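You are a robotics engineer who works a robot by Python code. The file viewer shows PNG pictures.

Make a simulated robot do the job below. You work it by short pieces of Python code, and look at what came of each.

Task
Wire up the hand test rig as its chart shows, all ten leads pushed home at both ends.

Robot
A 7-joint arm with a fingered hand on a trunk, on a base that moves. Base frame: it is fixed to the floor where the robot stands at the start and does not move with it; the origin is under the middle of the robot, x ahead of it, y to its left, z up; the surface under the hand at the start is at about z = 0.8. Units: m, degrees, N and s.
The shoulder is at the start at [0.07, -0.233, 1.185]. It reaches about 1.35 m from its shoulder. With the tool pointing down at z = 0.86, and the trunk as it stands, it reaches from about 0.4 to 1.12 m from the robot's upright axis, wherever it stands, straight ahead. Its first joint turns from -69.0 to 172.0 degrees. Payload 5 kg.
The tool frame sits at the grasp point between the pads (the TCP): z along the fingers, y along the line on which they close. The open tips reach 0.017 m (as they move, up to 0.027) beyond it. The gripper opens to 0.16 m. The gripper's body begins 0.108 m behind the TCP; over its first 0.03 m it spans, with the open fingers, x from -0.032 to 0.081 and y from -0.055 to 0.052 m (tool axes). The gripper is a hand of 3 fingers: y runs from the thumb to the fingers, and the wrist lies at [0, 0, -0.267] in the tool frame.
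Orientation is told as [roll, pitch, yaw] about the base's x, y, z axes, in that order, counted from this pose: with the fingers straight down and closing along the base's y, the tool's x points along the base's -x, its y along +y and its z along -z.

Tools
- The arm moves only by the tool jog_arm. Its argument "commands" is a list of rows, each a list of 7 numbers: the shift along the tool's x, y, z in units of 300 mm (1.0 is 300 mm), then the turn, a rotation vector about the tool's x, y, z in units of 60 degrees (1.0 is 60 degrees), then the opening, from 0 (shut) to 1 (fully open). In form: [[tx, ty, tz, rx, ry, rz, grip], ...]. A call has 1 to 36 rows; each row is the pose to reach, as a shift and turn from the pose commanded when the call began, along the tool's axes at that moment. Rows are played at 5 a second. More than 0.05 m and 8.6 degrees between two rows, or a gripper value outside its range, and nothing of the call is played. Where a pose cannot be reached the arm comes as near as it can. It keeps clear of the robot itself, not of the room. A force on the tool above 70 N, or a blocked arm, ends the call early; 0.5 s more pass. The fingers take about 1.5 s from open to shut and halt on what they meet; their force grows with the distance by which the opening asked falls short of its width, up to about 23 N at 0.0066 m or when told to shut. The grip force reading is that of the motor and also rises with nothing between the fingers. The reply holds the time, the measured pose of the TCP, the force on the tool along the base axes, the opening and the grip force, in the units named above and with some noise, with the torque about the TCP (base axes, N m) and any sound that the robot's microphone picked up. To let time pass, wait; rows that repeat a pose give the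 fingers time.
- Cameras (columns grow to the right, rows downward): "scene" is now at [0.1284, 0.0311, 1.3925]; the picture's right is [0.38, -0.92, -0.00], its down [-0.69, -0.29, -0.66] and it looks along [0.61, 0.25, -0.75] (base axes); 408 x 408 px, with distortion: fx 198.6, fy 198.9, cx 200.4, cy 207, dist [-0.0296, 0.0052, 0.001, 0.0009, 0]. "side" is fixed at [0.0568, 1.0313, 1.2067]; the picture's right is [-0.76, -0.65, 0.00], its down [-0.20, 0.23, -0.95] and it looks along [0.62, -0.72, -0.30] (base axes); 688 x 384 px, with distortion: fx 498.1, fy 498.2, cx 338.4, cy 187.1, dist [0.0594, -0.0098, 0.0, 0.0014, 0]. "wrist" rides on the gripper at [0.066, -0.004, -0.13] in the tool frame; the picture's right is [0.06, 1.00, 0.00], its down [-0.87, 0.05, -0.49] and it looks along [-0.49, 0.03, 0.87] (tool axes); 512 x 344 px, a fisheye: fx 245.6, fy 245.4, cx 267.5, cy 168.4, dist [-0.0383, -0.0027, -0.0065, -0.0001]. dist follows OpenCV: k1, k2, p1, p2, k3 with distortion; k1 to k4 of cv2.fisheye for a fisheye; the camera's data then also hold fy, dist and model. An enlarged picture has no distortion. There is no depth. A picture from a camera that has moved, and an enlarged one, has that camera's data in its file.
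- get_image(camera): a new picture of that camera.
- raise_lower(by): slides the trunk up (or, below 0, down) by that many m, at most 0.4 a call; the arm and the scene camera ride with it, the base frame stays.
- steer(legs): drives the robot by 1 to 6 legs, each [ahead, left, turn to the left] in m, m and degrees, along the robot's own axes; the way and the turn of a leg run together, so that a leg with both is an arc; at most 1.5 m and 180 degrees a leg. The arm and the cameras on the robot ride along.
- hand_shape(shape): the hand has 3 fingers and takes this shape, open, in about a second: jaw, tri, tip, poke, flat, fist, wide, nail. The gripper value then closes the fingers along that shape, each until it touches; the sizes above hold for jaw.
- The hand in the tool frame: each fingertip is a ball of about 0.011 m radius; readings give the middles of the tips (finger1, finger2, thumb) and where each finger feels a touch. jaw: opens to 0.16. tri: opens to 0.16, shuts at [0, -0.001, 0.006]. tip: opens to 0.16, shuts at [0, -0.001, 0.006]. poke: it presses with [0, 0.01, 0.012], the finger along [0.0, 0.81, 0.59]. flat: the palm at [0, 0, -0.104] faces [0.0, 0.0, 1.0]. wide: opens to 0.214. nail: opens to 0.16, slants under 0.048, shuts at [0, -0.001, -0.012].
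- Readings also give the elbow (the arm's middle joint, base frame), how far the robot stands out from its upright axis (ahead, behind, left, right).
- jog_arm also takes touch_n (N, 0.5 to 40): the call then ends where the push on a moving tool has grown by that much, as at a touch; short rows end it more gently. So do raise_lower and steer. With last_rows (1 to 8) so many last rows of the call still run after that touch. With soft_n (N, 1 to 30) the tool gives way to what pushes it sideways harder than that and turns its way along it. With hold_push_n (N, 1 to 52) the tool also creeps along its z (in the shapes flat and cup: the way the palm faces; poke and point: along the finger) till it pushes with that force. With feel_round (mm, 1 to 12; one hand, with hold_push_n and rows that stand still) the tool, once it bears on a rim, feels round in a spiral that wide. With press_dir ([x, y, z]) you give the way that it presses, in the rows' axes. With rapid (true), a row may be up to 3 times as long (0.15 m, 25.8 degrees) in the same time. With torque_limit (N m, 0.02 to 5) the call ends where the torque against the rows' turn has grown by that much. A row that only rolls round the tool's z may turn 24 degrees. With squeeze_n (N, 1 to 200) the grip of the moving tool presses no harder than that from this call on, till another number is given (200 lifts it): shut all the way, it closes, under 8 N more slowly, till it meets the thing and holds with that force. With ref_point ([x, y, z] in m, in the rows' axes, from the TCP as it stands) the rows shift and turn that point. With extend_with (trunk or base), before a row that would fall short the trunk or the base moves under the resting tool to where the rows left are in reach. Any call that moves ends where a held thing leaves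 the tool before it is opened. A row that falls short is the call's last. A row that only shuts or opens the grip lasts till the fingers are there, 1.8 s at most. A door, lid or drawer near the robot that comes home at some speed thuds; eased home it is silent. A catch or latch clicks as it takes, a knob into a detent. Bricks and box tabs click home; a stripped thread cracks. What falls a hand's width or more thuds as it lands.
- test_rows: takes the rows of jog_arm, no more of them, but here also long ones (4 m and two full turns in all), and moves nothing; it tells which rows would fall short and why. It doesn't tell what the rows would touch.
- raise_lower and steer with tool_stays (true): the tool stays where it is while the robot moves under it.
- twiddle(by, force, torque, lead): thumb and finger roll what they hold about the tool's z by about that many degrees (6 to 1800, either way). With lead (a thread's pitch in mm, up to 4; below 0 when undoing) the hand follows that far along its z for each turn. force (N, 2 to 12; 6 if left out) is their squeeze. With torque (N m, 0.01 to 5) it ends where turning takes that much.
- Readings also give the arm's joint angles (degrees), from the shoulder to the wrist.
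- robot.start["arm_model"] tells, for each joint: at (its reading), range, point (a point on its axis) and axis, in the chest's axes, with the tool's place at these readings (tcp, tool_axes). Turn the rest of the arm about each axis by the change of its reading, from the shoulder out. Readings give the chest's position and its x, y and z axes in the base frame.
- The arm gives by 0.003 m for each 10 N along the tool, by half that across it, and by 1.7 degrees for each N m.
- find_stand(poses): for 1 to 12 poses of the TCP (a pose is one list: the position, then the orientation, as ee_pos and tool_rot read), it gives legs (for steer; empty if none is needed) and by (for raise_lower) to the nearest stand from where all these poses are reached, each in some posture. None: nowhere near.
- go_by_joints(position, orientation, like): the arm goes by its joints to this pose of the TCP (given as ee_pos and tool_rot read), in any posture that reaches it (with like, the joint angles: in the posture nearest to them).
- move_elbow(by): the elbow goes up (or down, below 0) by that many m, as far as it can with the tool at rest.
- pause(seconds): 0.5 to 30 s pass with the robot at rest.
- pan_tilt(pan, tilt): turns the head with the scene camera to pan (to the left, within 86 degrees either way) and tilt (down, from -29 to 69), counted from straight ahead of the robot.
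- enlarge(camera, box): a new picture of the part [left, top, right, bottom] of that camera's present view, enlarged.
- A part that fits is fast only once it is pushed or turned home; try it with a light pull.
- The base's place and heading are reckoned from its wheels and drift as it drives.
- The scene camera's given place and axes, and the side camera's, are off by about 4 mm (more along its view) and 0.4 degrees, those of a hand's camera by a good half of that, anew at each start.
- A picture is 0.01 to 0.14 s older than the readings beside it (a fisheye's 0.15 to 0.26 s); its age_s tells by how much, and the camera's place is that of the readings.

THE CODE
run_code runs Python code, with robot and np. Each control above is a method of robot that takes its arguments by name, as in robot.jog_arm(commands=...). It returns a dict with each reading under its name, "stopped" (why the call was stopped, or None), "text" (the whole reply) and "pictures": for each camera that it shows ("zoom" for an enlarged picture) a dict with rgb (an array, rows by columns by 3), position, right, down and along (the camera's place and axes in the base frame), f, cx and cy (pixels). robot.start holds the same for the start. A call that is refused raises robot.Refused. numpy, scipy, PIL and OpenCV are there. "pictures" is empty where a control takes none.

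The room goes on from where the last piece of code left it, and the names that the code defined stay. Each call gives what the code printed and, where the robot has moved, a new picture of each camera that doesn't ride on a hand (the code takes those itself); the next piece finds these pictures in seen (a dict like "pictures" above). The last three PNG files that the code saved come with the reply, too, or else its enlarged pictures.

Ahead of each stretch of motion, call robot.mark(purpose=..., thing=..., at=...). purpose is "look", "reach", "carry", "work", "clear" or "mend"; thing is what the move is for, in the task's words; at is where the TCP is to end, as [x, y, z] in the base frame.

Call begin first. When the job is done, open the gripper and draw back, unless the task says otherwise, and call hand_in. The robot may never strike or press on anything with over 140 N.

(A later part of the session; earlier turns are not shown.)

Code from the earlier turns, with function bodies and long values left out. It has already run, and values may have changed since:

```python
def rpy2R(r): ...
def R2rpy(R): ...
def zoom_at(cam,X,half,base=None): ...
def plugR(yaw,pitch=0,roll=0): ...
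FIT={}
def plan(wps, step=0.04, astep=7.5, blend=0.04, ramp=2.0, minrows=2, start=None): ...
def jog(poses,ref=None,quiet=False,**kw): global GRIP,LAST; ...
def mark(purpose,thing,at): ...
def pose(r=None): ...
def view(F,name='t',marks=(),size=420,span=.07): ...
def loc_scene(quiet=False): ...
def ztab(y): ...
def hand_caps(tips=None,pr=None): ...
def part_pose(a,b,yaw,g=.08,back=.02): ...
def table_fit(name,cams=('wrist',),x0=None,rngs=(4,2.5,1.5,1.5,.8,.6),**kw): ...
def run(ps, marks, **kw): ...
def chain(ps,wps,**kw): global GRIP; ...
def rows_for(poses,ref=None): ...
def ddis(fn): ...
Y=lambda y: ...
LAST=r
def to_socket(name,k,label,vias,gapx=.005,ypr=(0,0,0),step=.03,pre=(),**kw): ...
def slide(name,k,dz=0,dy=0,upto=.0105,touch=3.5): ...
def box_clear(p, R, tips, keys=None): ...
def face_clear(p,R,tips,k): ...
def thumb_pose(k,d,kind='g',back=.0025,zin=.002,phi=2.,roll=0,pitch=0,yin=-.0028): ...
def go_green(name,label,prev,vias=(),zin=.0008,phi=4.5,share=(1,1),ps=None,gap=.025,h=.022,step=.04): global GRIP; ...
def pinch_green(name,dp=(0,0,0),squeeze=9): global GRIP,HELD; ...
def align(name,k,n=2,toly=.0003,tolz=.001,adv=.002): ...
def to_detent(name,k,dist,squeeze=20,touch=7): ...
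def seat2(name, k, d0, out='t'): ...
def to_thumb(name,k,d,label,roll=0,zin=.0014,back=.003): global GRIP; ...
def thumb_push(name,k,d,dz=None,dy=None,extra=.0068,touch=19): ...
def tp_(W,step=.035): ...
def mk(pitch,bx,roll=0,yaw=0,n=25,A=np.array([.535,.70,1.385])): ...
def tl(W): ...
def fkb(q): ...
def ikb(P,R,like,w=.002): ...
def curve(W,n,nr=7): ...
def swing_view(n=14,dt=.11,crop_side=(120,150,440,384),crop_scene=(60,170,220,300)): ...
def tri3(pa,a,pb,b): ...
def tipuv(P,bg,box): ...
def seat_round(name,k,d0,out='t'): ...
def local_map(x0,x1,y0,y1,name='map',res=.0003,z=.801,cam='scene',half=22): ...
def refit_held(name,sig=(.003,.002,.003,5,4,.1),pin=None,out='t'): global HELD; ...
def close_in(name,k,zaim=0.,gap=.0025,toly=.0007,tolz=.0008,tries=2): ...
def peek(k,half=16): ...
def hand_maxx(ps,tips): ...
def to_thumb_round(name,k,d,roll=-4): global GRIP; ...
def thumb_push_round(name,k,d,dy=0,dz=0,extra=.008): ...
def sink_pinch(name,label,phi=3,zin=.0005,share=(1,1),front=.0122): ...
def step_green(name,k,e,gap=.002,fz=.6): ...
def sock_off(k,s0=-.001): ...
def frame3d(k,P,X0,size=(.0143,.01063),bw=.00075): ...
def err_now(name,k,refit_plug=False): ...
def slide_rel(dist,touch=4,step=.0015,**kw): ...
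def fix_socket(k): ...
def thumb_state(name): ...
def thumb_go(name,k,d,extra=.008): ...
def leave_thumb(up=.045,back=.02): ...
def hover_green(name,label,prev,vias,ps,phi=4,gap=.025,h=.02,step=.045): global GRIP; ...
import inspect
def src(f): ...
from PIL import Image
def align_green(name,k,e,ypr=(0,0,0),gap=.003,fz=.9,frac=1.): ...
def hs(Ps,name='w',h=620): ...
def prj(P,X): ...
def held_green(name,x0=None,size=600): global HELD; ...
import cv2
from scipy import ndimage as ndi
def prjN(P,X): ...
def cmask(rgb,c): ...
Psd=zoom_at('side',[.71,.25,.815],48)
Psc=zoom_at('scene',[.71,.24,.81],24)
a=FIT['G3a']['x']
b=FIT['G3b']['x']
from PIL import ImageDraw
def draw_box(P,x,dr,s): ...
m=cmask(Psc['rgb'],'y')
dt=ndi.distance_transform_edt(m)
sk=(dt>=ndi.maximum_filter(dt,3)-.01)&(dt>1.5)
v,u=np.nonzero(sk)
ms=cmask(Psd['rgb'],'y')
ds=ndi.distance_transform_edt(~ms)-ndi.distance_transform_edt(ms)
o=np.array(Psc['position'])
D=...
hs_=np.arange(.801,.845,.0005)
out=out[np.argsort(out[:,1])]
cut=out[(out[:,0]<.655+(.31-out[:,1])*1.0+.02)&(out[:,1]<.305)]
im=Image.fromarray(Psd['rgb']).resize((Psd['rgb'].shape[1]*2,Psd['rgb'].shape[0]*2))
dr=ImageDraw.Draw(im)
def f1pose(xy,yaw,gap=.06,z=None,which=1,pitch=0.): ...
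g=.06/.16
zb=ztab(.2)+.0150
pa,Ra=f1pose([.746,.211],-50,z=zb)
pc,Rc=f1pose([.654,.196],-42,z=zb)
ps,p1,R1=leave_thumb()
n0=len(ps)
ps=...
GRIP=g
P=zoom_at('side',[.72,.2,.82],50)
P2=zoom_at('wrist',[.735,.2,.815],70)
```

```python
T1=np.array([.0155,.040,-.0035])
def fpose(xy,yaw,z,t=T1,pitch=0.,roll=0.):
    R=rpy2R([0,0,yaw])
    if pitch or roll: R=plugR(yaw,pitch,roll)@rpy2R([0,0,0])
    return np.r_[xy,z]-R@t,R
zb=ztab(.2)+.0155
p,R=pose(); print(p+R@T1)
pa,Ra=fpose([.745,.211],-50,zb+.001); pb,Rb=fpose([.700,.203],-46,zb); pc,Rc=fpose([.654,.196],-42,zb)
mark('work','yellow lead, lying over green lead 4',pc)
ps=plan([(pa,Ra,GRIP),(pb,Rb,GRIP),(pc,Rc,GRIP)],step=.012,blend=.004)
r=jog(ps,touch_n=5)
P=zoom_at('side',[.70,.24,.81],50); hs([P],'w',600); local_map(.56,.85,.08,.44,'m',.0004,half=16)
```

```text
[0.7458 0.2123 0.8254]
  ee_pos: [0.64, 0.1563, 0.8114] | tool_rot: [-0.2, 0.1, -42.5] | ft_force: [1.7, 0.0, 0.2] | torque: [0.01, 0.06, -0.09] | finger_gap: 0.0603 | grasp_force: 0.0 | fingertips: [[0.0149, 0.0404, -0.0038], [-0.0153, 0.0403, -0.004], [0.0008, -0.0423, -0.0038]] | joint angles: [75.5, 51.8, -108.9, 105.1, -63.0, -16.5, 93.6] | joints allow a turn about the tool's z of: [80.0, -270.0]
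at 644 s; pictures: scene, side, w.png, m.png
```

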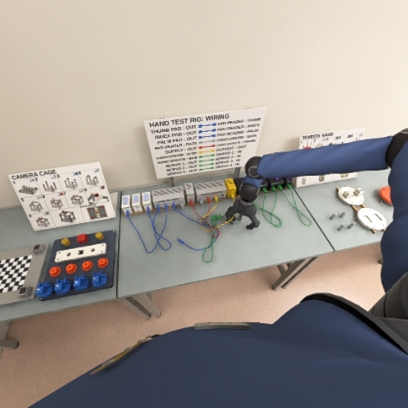

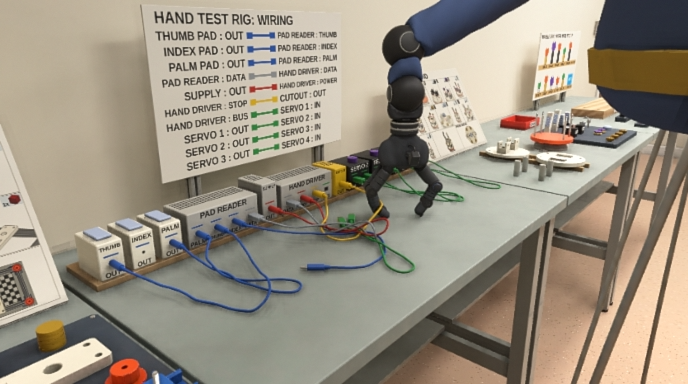

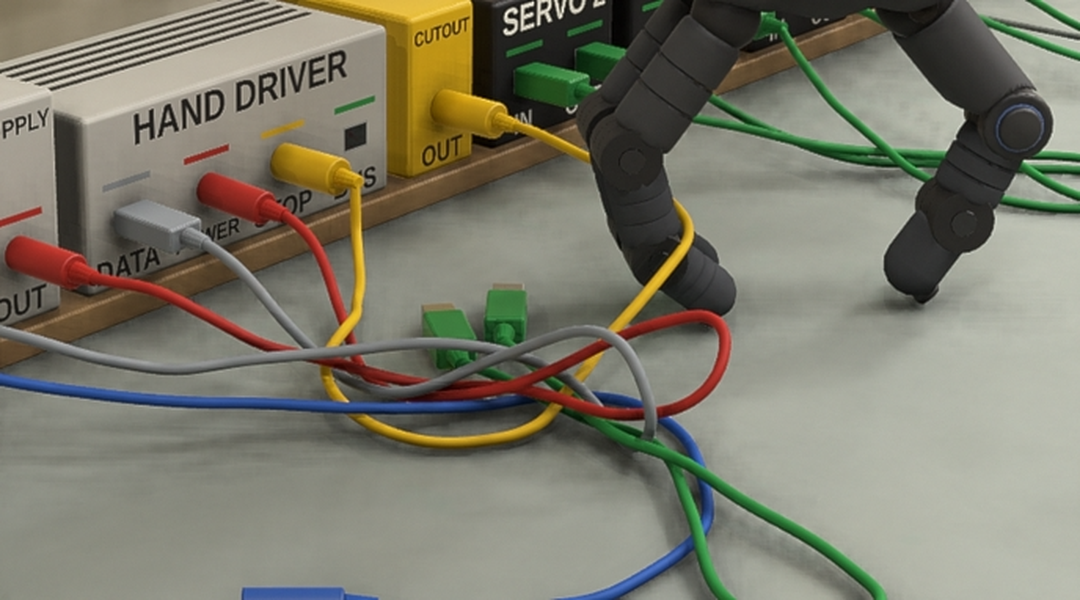

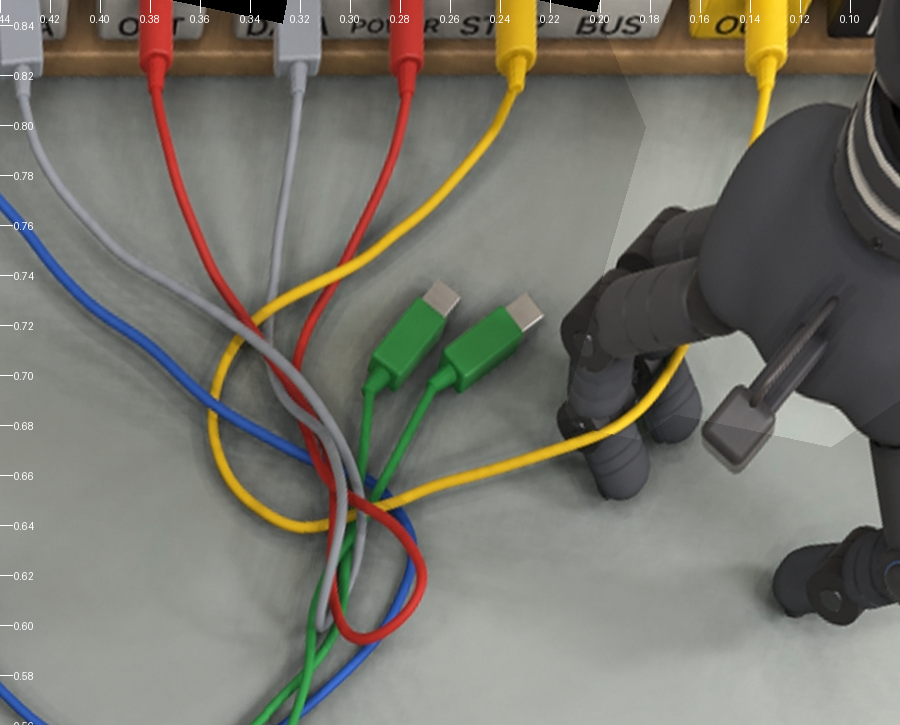

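```python
p,R=pose(); b=R[:,1]; mark('clear','yellow lead, lying over green lead 4',p+b*.006+[0,0,.02])
ps=[(p+b*.001+[0,0,.003],R,.075/.16),(p+b*.003+[0,0,.006],R,.09/.16),(p+b*.005+[0,0,.009],R,.10/.16),(p+b*.007+[0,0,.013],R,.10/.16),(p+b*.010+[0,0,.020],R,.10/.16)]
r=jog(ps); GRIP=.10/.16
P=zoom_at('side',[.70,.24,.81],50); hs([P],'w',600); local_map(.56,.85,.08,.44,'m',.0004,half=16)
```

```text
ee_pos: [0.6468, 0.1639, 0.8313] | tool_rot: [-0.2, 0.0, -42.1] | ft_force: [-0.4, 0.2, 0.3] | torque: [0.0, -0.01, 0.01] | finger_gap: 0.1045 | grasp_force: 0.0 | fingertips: [[0.0148, 0.0609, 0.0057], [-0.015, 0.0619, 0.0061], [-0.0004, -0.062, 0.0049]] | joint angles: [77.2, 51.4, -108.8, 106.0, -64.3, -15.7, 94.9] | joints allow a turn about the tool's z of: [80.0, -270.0]
at 645 s; pictures: scene, side, w.png, m.png
```

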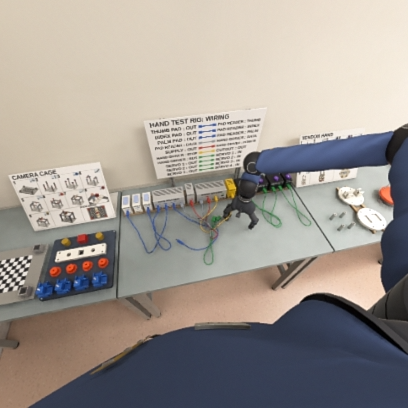

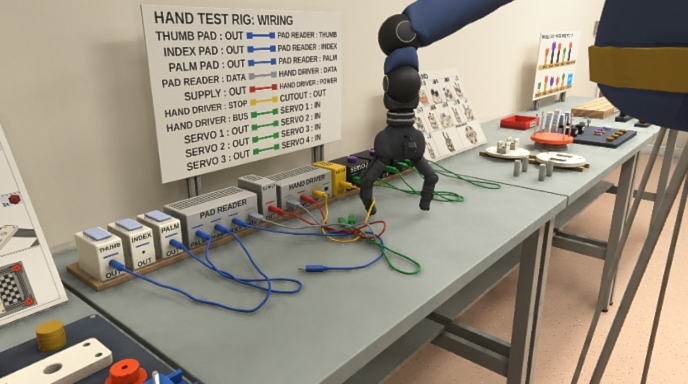

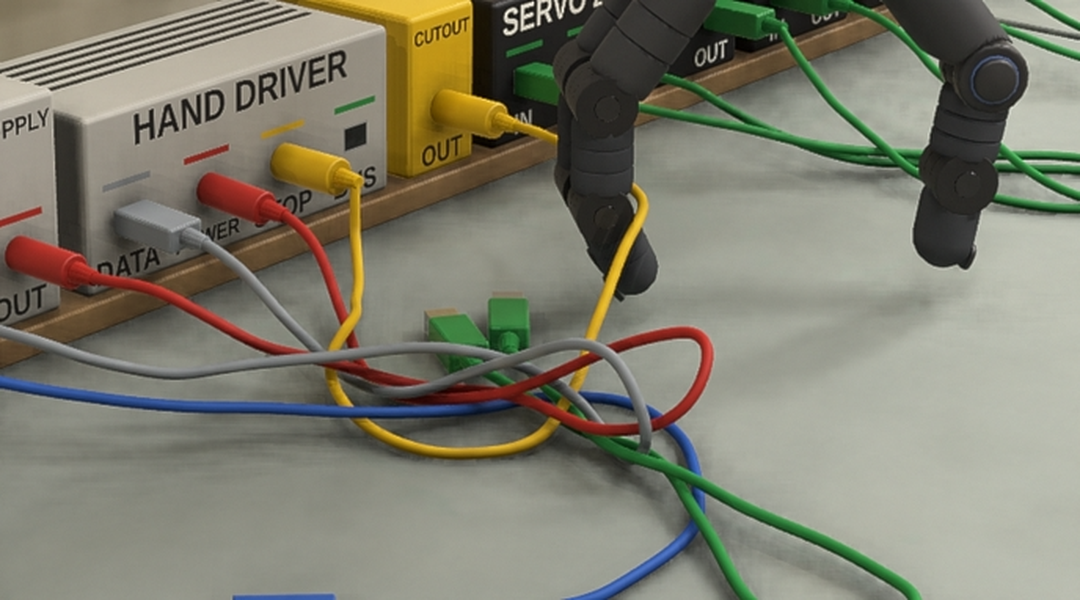

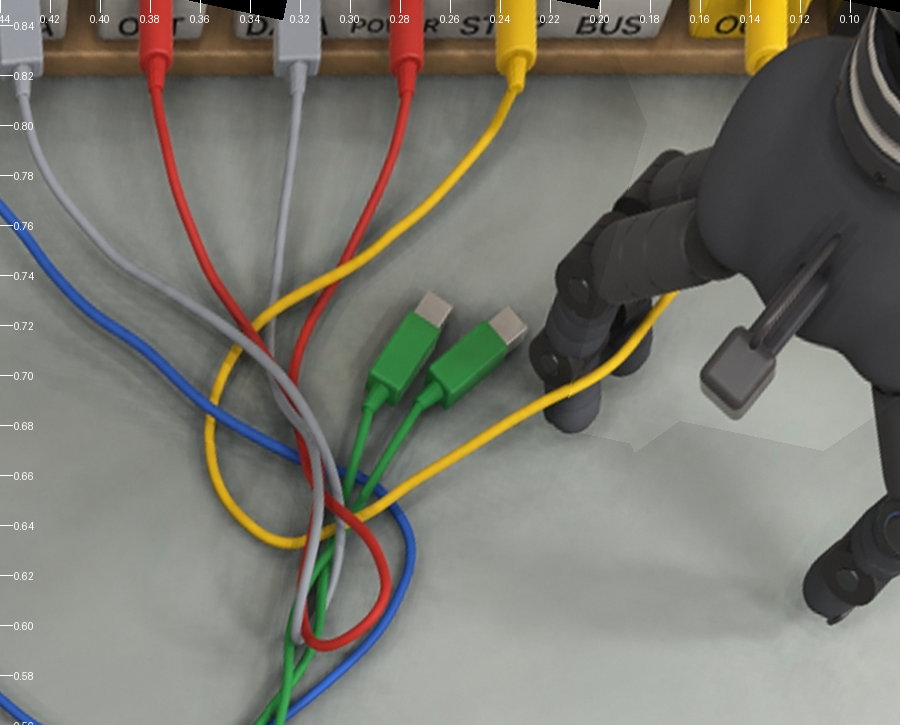

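```python
for nm,x0 in (('G3a',[.717,.272,.8051,-35,0,0]),('G3b',[.709,.246,.8051,-49,0,0])):
    F=table_fit(nm,cams=('scene',),x0=np.array(x0,float)); view(F,'t' if nm=='G3a' else 'w',size=450)
Pw=robot.get_image(camera='wrist')['pictures']['wrist']; hs([Pw],'m',600)
```

```text
G3a x [0.7163 0.2723 0.8048] ypr [-33.8   0.    0.1] sd [0.19 0.14 0.2  0.47 0.1  0.2 ] n [(0, 0, 94)] rms 0.59 dims [29.4 14.8 12.1] pl 12.5
G3b x [0.7113 0.2445 0.8048] ypr [-47.9   0.    0.1] sd [0.21 0.16 0.2  0.64 0.1  0.2 ] n [(0, 0, 94)] rms 0.71 dims [29.4 14.8 12.1] pl 12.5
at 645 s; pictures: t.png, w.png, m.png
```

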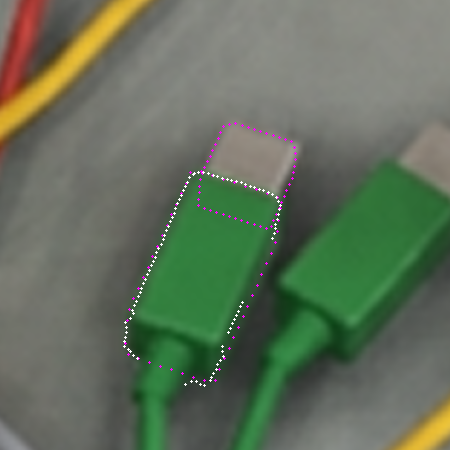

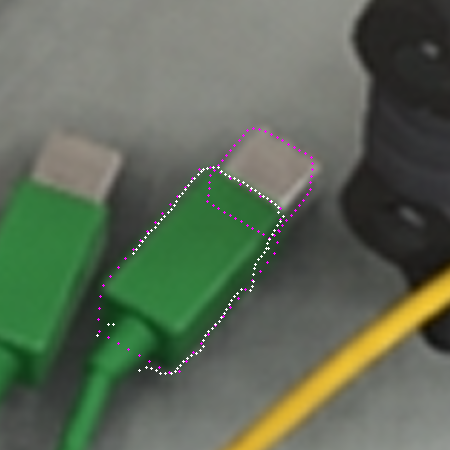

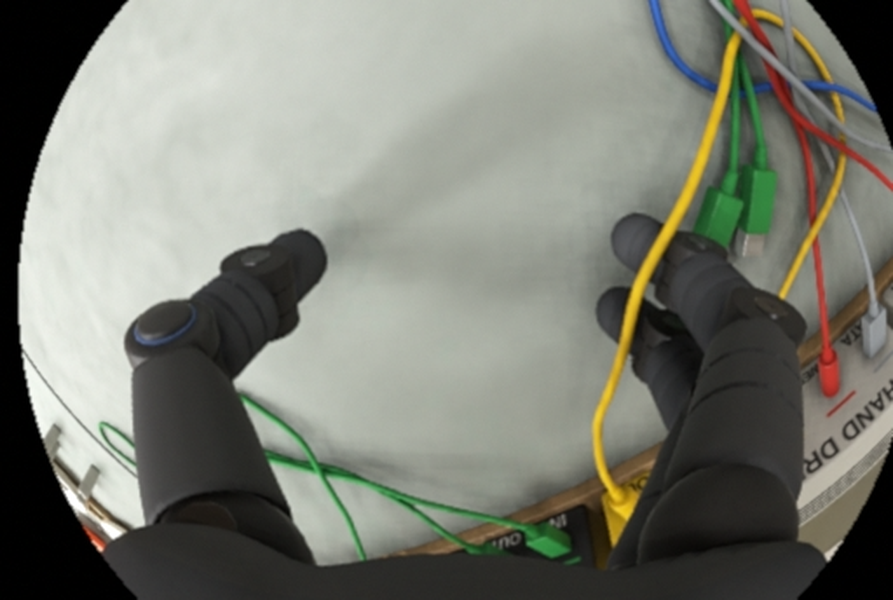

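```python
xa=FIT['G3a']['x'].copy(); xb=FIT['G3b']['x'].copy()
F=table_fit('G3a',cams=('wrist',),x0=xa); off=F['x'][:3]-xa[:3]; print(off*1e3); view(F,'t',size=450)
```

```text
G3a x [0.717  0.2738 0.805 ] ypr [-33.9  -0.   -0. ] sd [0.14 0.11 0.17 0.23 0.1  0.2 ] n [(0, 0, 82)] rms 0.40 dims [29.4 14.8 12.1] pl 12.5
[0.7338 1.4793 0.1702]
at 645 s; pictures: t.png
```

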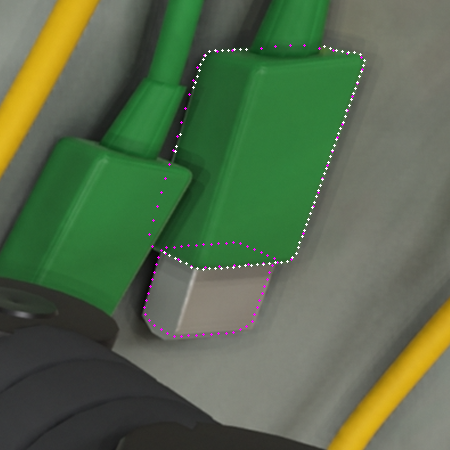

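```python
T1=np.array(LAST['fingertips'][0]); Rp=plugR(*xb[3:]); c=xb[:3]+off*[1,1,0]-Rp[:,0]*.010+Rp[:,1]*.0028
ztop=ztab(.25)+.0121
pa,Ra=fpose(c[:2],-45,ztop+.011+.004,t=T1); pb,Rb=fpose(c[:2],-45,ztop+.011-.002,t=T1); p,R=pose()
print(c,p,pa); mark('reach','green lead 4, first plug',pb)
ps=plan([(np.r_[(p[:2]+pa[:2])/2,pa[2]+.002],Ra,GRIP),(pa,Ra,GRIP)],step=.015,blend=.005)+[(pa,Ra,GRIP)]
r=jog(ps)
r=jog([(pa+(pb-pa)*(i+1)/4,Ra,GRIP) for i in range(4)],touch_n=2.5)
P=zoom_at('side',c+[0,0,.01],26); P2=zoom_at('wrist',c,45); hs([P,P2],'w',560)
```

```text
[0.7074 0.2552 0.8048] [0.6469 0.1638 0.8317] [0.6748 0.2017 0.8316]
  ee_pos: [0.6748, 0.2024, 0.8316] | tool_rot: [-0.1, 0.0, -44.9] | ft_force: [0.2, 0.0, -0.3] | torque: [-0.01, -0.02, -0.02] | finger_gap: 0.1017 | grasp_force: 0.0 | fingertips: [[0.0148, 0.0609, 0.0057], [-0.0145, 0.0607, 0.007], [-0.0004, -0.062, 0.0049]] | joint angles: [76.7, 47.0, -107.2, 103.0, -65.7, -15.0, 99.4] | joints allow a turn about the tool's z of: [70.0, -280.0]
  ee_pos: [0.6755, 0.2046, 0.8301] | tool_rot: [-0.1, 0.0, -44.9] | ft_force: [0.1, 0.1, -0.1] | torque: [0.01, -0.01, 0.01] | finger_gap: 0.1014 | grasp_force: 0.1 | fingertips: [[0.0148, 0.0609, 0.0057], [-0.0145, 0.0607, 0.007], [-0.0004, -0.062, 0.0049]] | joint angles: [76.6, 46.7, -107.1, 102.8, -65.6, -15.1, 99.4] | joints allow a turn about the tool's z of: [70.0, -280.0] | stopped in row 3: the force on the tool changed by as much as was asked; the commanded pose now lies on the row's line, as far along as the tool got
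at 648 s; pictures: scene, side, w.png
```

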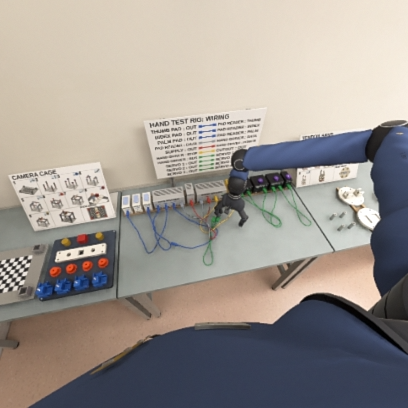

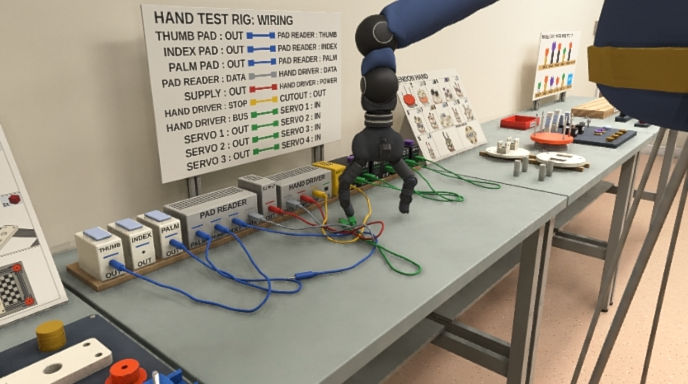

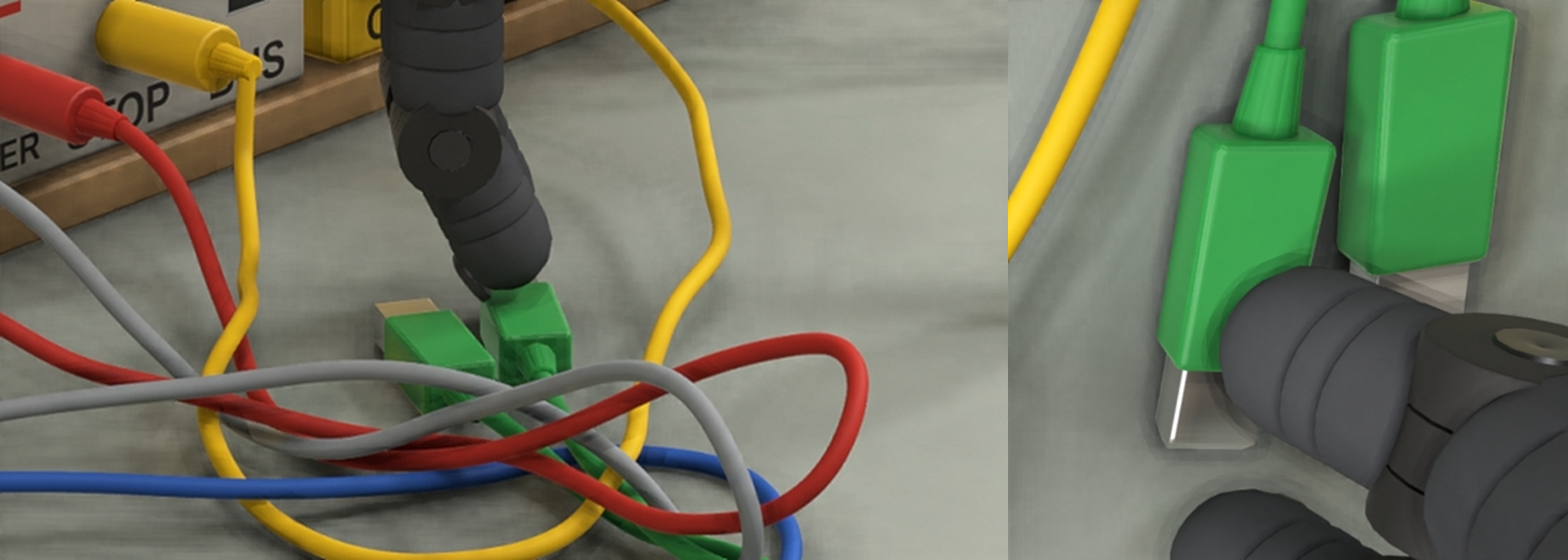

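```python
local_map(.42,.85,.08,.75,'m',.0005,half=22)
Pw=robot.get_image(camera='wrist')['pictures']['wrist']; hs([Pw],'t',600)
P=zoom_at('side',[.66,.36,.81],95); hs([P],'w',700)
```

```text
at 648 s; pictures: m.png, t.png, w.png
```

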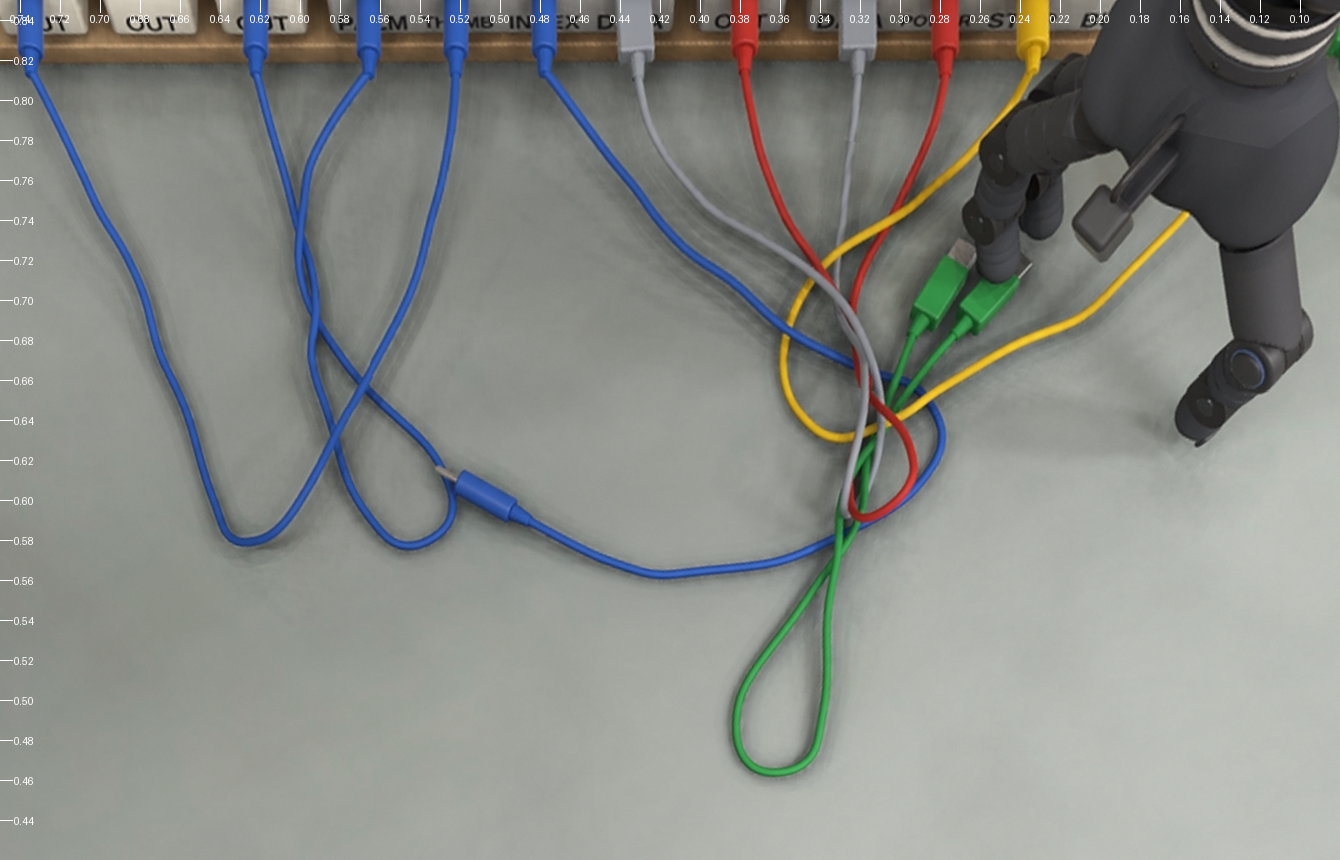

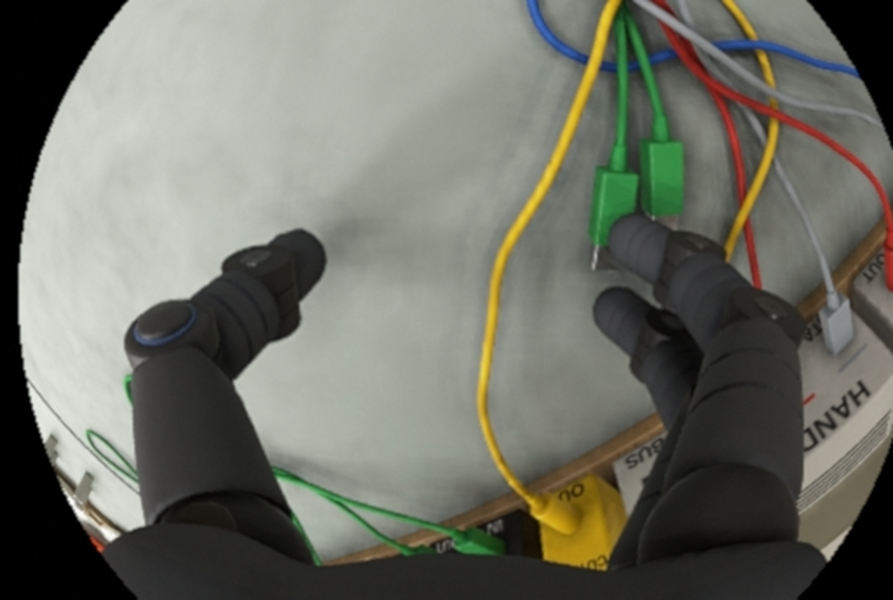

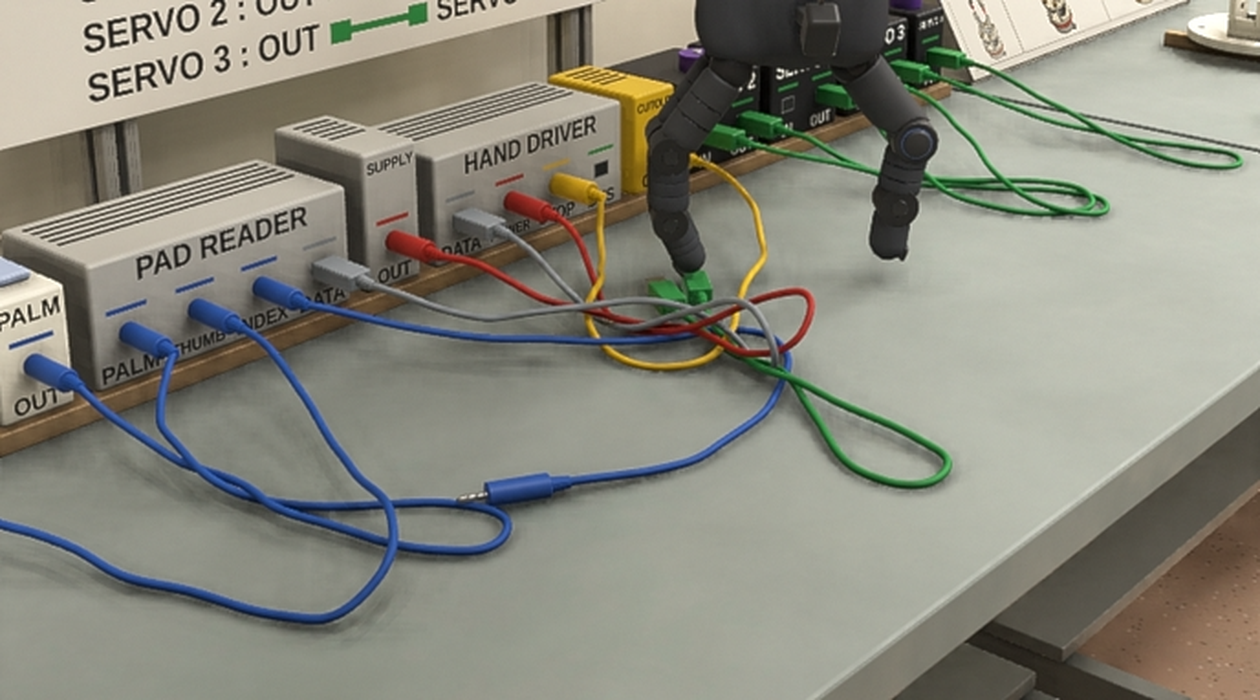

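```python
p,R=pose(); b=R[:,1]; a=-R[:,0]
dv=np.array([.003,-.046,0]); mark('work','green lead 4, first plug',p+dv)
q=p+b*.0026
r=jog([(q+[0,0,.0003],R,GRIP),(q+[0,0,-.0015],R,GRIP),(q+[0,0,-.003],R,GRIP),(q+[0,0,-.0042],R,GRIP)],touch_n=3)
P=zoom_at('side',c+[0,0,.008],14); P2=zoom_at('wrist',c,45); hs([P,P2],'w',560)
```

```text
ee_pos: [0.6767, 0.2055, 0.829] | tool_rot: [0.2, 0.1, -45.0] | ft_force: [0.5, -0.9, 0.6] | torque: [0.03, -0.02, 0.01] | finger_gap: 0.1013 | grasp_force: 0.1 | fingertips: [[0.0152, 0.0601, 0.0066], [-0.0145, 0.0607, 0.007], [-0.0004, -0.062, 0.0049]] | joint angles: [76.4, 46.7, -106.9, 102.6, -65.4, -15.1, 99.2] | joints allow a turn about the tool's z of: [70.0, -280.0] | stopped in row 4: the force on the tool changed by as much as was asked; the commanded pose now lies on the row's line, as far along as the tool got
at 650 s; pictures: scene, side, w.png
```

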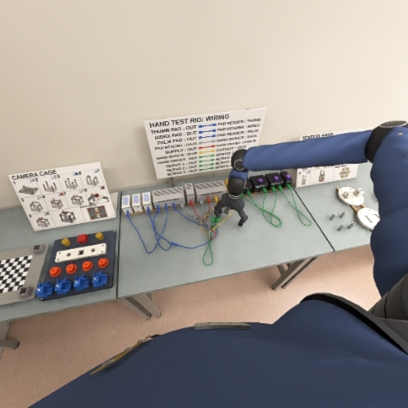

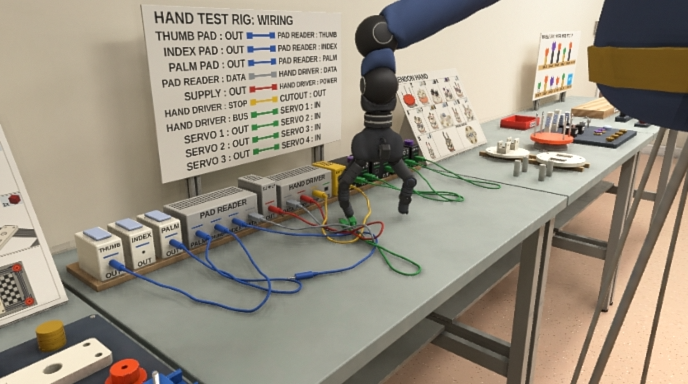

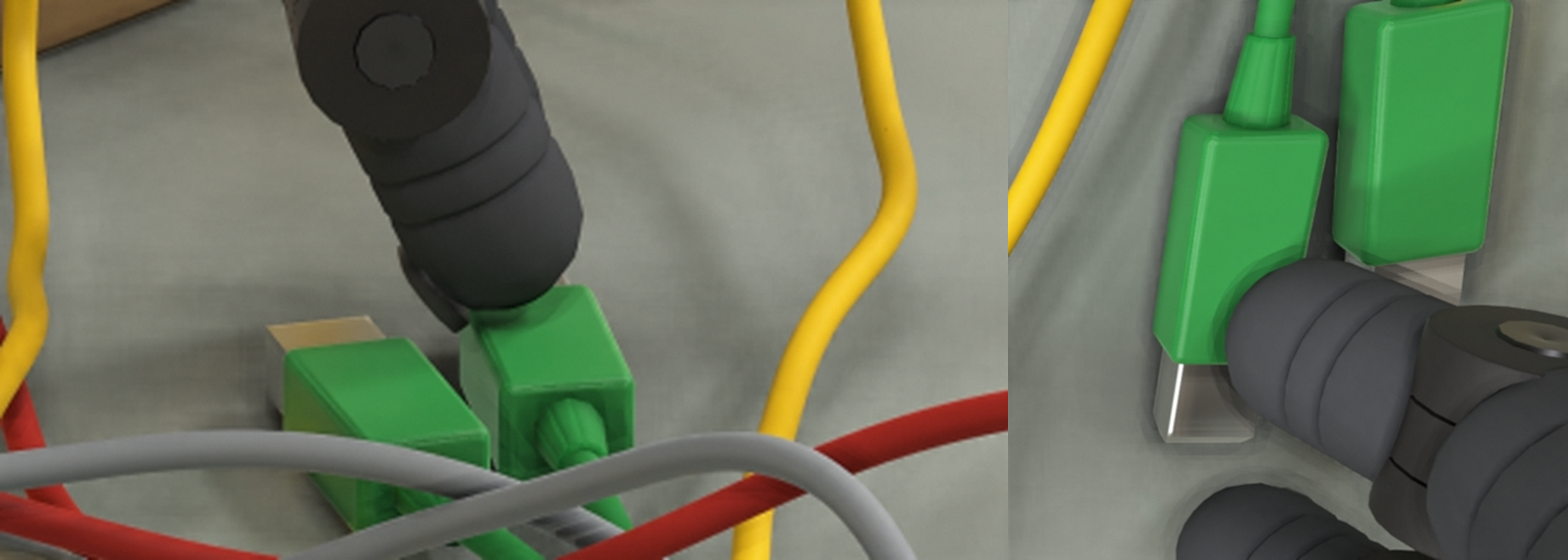

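```python
p,R=pose(); d1=np.array([-.002,-.020,0])
ps=[(p,R,GRIP)]*2+[(p+d1*(i+1)/5,R,GRIP) for i in range(5)]
r=jog(ps,hold_push_n=4)
c2=c+d1
P=zoom_at('side',c2+[0,0,.008],20); P2=zoom_at('wrist',c2,55); hs([P,P2],'w',560)
```

```text
ee_pos: [0.676, 0.1872, 0.8279] | tool_rot: [0.5, 0.0, -45.1] | ft_force: [0.3, 0.9, 4.3] | torque: [0.11, -0.08, 0.01] | finger_gap: 0.1026 | grasp_force: 0.0 | fingertips: [[0.015, 0.0615, 0.0064], [-0.0145, 0.0607, 0.007], [-0.0004, -0.062, 0.0049]] | touch: [[0.0161, 0.0623, 0.0172], -, -] | joint angles: [76.0, 48.5, -106.7, 102.6, -64.6, -15.1, 97.4] | joints allow a turn about the tool's z of: [80.0, -280.0]
at 652 s; pictures: scene, side, w.png
```

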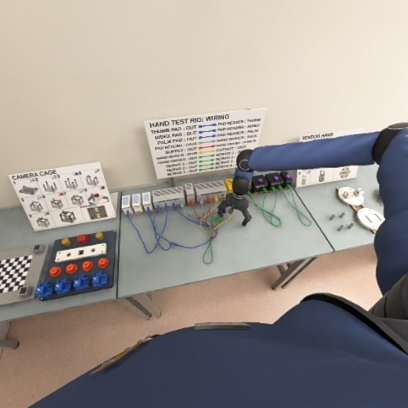

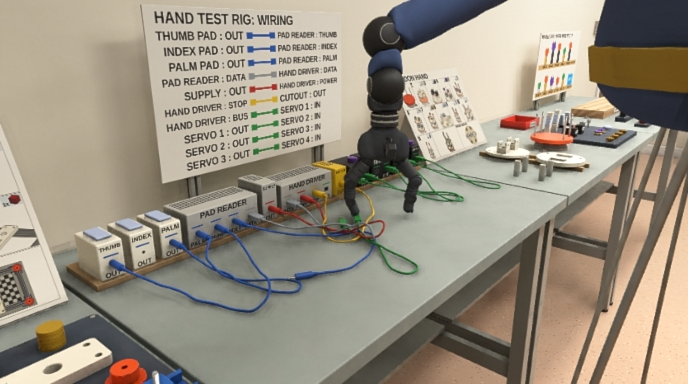

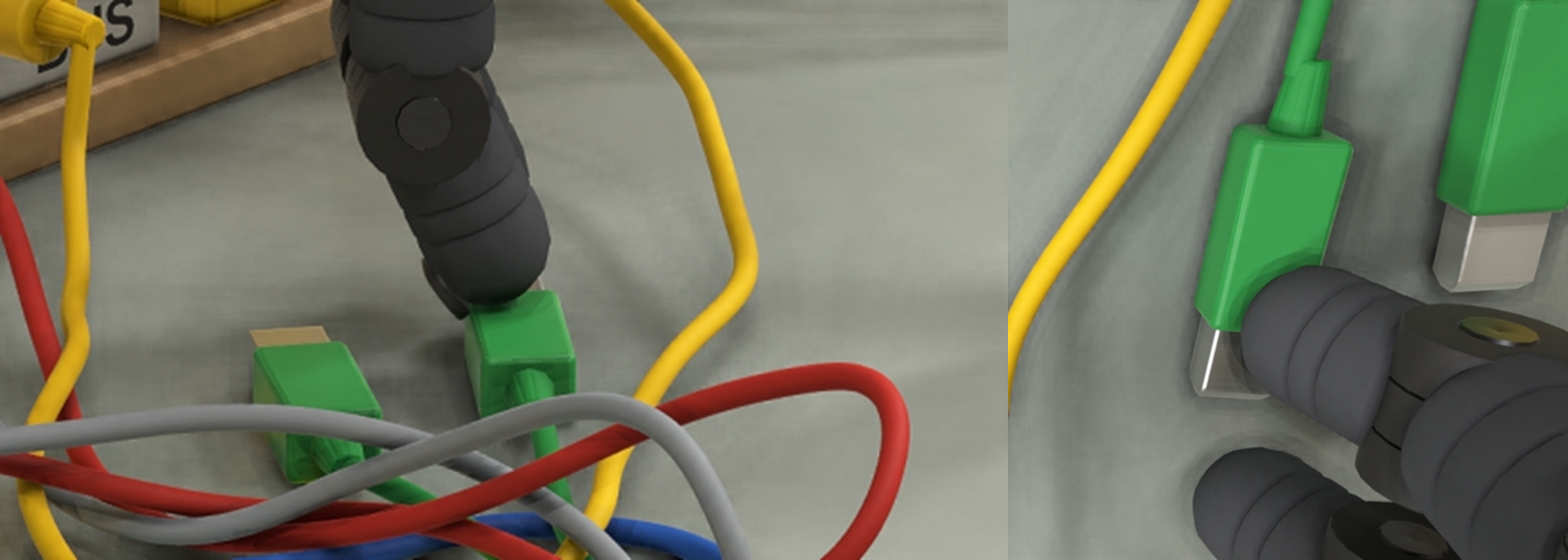

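```python
p,R=pose(); d2=np.array([.003,-.028,0])
ps=[(p+d2*(i+1)/5,R,GRIP) for i in range(5)]
r=jog(ps,hold_push_n=4)
c3=c2+d2
P=zoom_at('side',c3+[0,.02,.008],30); P2=zoom_at('wrist',c3+[-.01,.01,0],90); hs([P,P2],'w',560)
local_map(.56,.85,.08,.44,'m',.0004,half=16)
```

```text
ee_pos: [0.6777, 0.1578, 0.8253] | tool_rot: [0.1, 0.0, -45.1] | ft_force: [-0.3, 0.1, 0.4] | torque: [0.04, 0.01, -0.01] | finger_gap: 0.1001 | grasp_force: 0.0 | fingertips: [[0.0146, 0.0581, 0.0063], [-0.0145, 0.0607, 0.007], [-0.0004, -0.062, 0.0049]] | touch: [[0.0164, 0.059, 0.0162], -, -] | joint angles: [75.9, 50.4, -106.6, 101.7, -64.5, -14.6, 94.8] | joints allow a turn about the tool's z of: [80.0, -270.0]
at 653 s; pictures: scene, side, w.png, m.png
```

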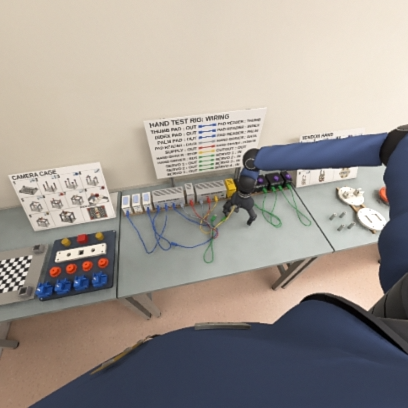

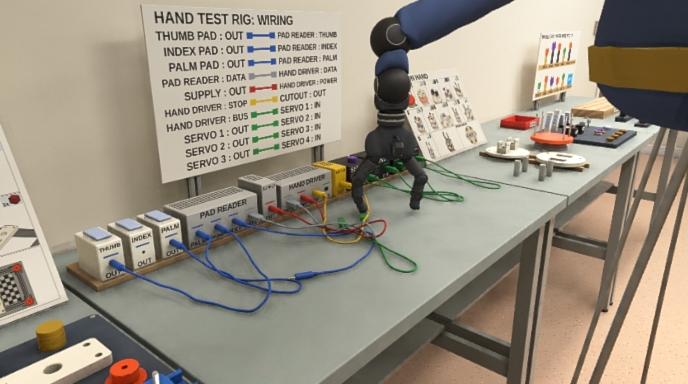

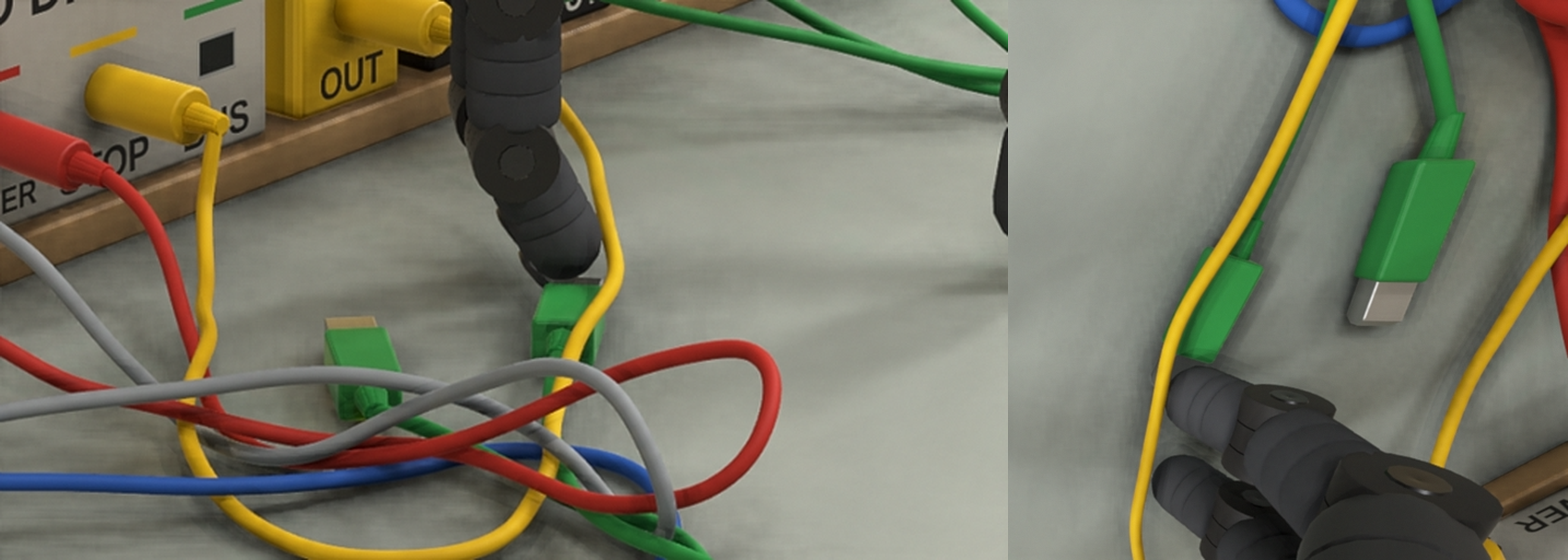

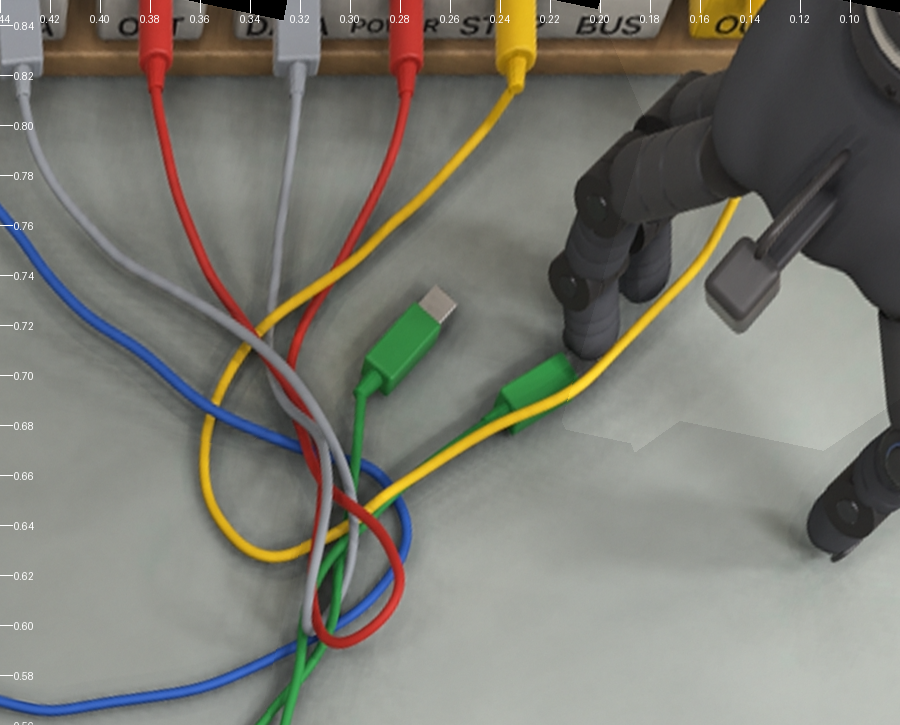

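```python
p,R=pose(); T1=np.array([.0148,.0605,.006]); zt=ztab(.2)
W=[fpose([.709,.203],-45,zt+.0255,t=T1),fpose([.688,.197],-45,zt+.0245,t=T1),fpose([.672,.199],-45,zt+.019,t=T1),fpose([.644,.203],-45,zt+.018,t=T1)]
mark('work','yellow lead, lying over green lead 4',W[-1][0])
ps=plan([(q,Rq,GRIP) for q,Rq in W],step=.011,blend=.004)
r=jog(ps,touch_n=5)
P=zoom_at('side',[.69,.24,.81],46); hs([P],'w',600); local_map(.56,.85,.08,.44,'m',.0004,half=16)
```

```text
ee_pos: [0.6126, 0.1515, 0.8231] | tool_rot: [0.0, 0.0, -45.2] | ft_force: [1.5, -0.5, 0.1] | torque: [0.02, 0.01, -0.1] | finger_gap: 0.1002 | grasp_force: 0.1 | fingertips: [[0.0149, 0.0614, 0.0063], [-0.0152, 0.0586, 0.0067], [-0.0004, -0.062, 0.0049]] | joint angles: [74.9, 54.5, -108.0, 109.5, -63.8, -18.5, 97.7] | joints allow a turn about the tool's z of: [80.0, -270.0]
at 657 s; pictures: scene, side, w.png, m.png
```

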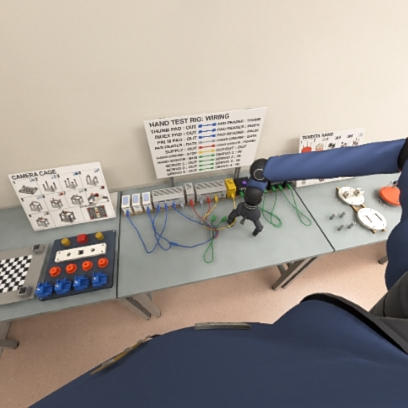

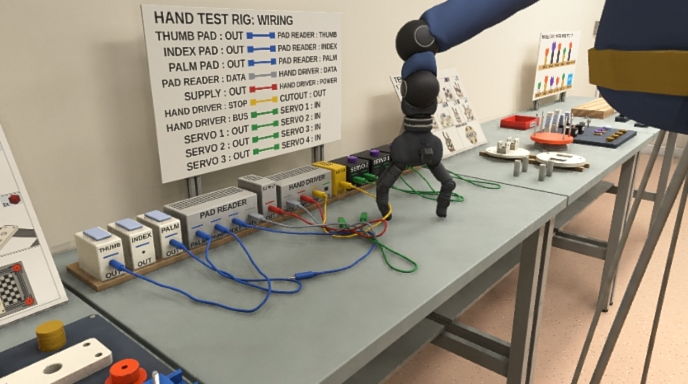

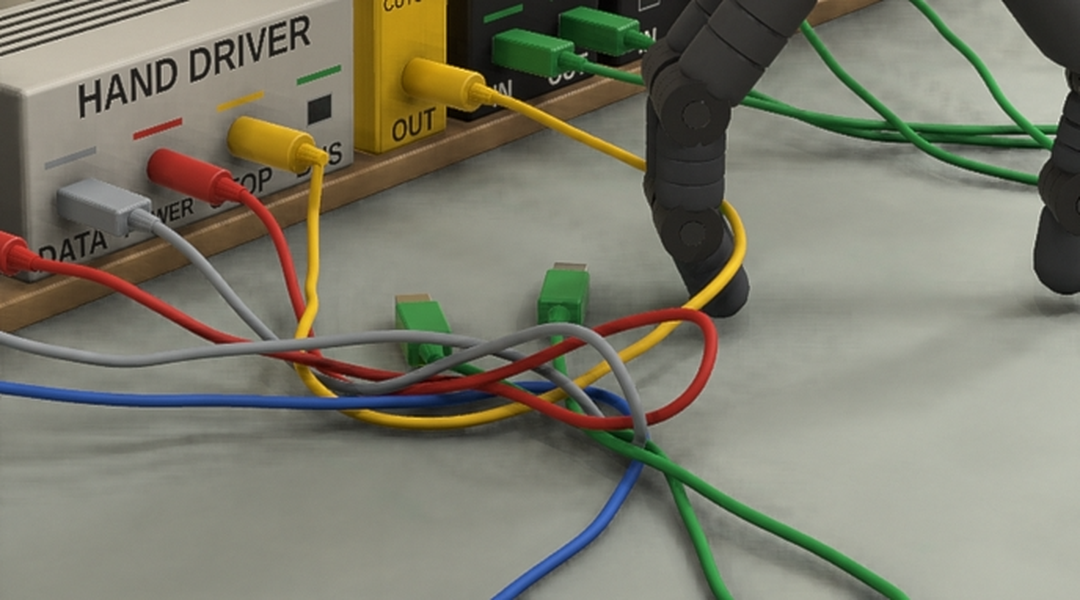

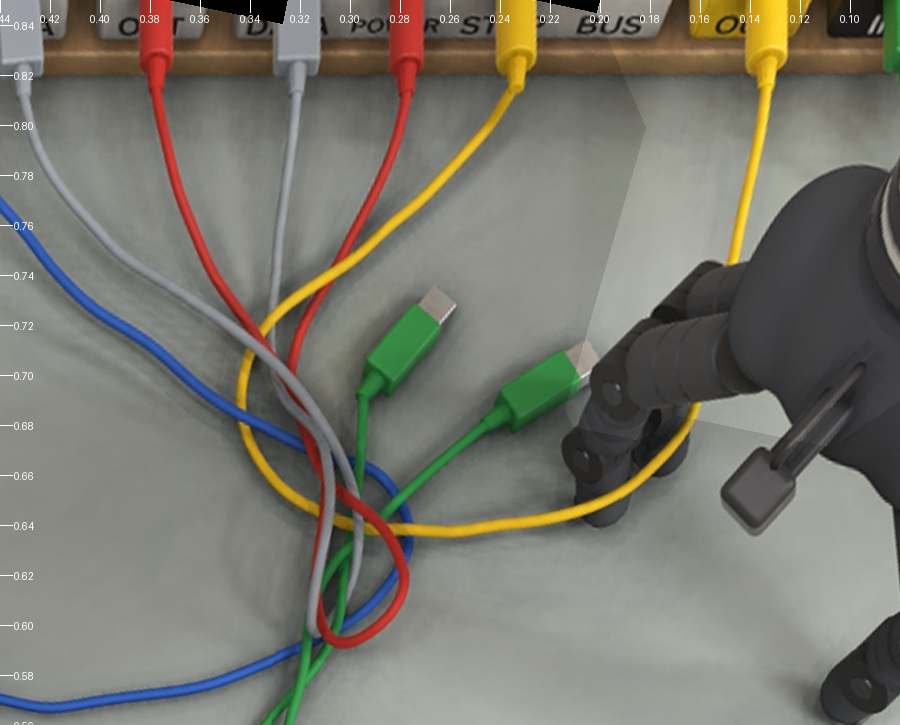

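```python
F=table_fit('G3b',cams=('scene',),x0=np.array([.701,.213,.8051,-58,0,0])); F['x'][:2]+=off[:2]; FIT['G3b']=F
p,R=pose(); b=R[:,1]
ps=[(p+b*.007,R,GRIP),(p+b*.016+[0,0,.003],R,GRIP),(p+b*.024+[0,0,.012],R,GRIP)]
pg,Rg=gpose(F['x'],zin=.0008,phi=4); print(pg,R2rpy(Rg),box_clear(pg,Rg,nail_tips(.024)))
F=hover_green('G3b','green lead 4, first plug','yellow lead, lying over green lead 4',[(p+b*.04+[0,0,.04],R)],ps,phi=4,gap=.024,h=.03,step=.03)
P=zoom_at('side',[.69,.24,.81],40); P2=zoom_at('wrist',pg,110); hs([P,P2],'w',560)
```

```text
G3b x [0.6986 0.2148 0.8048] ypr [-57.   0.   0.] sd [0.34 0.32 0.2  1.06 0.1  0.2 ] n [(0, 0, 58)] rms 0.43 dims [29.4 14.8 12.1] pl 12.5
[0.6854 0.2398 0.8056] [  0.0306  -0.0037 -53.0403] {}
13 every row is in reach

at [0.685, 0.2422, 0.8378] [-0.2, 0.1, -52.9] [0.1, 0.8, -0.3] [75.9, 43.5, -105.0, 102.1, -67.9, -15.3, 110.1] [[0.0149, 0.0221, -0.0112], [-0.0149, 0.0218, -0.0132], [-0.0001, -0.0231, -0.0129]]
no sockets seen
G3b x [0.6995 0.2132 0.805 ] ypr [-58.  -0.   0.] sd [0.07 0.08 0.16 0.12 0.1  0.19] n [(0, 0, 108)] rms 0.27 dims [29.4 14.8 12.1] pl 12.5
[-29.2134  -5.31    32.6587]
at 660 s; pictures: scene, side, t.png, w.png
```

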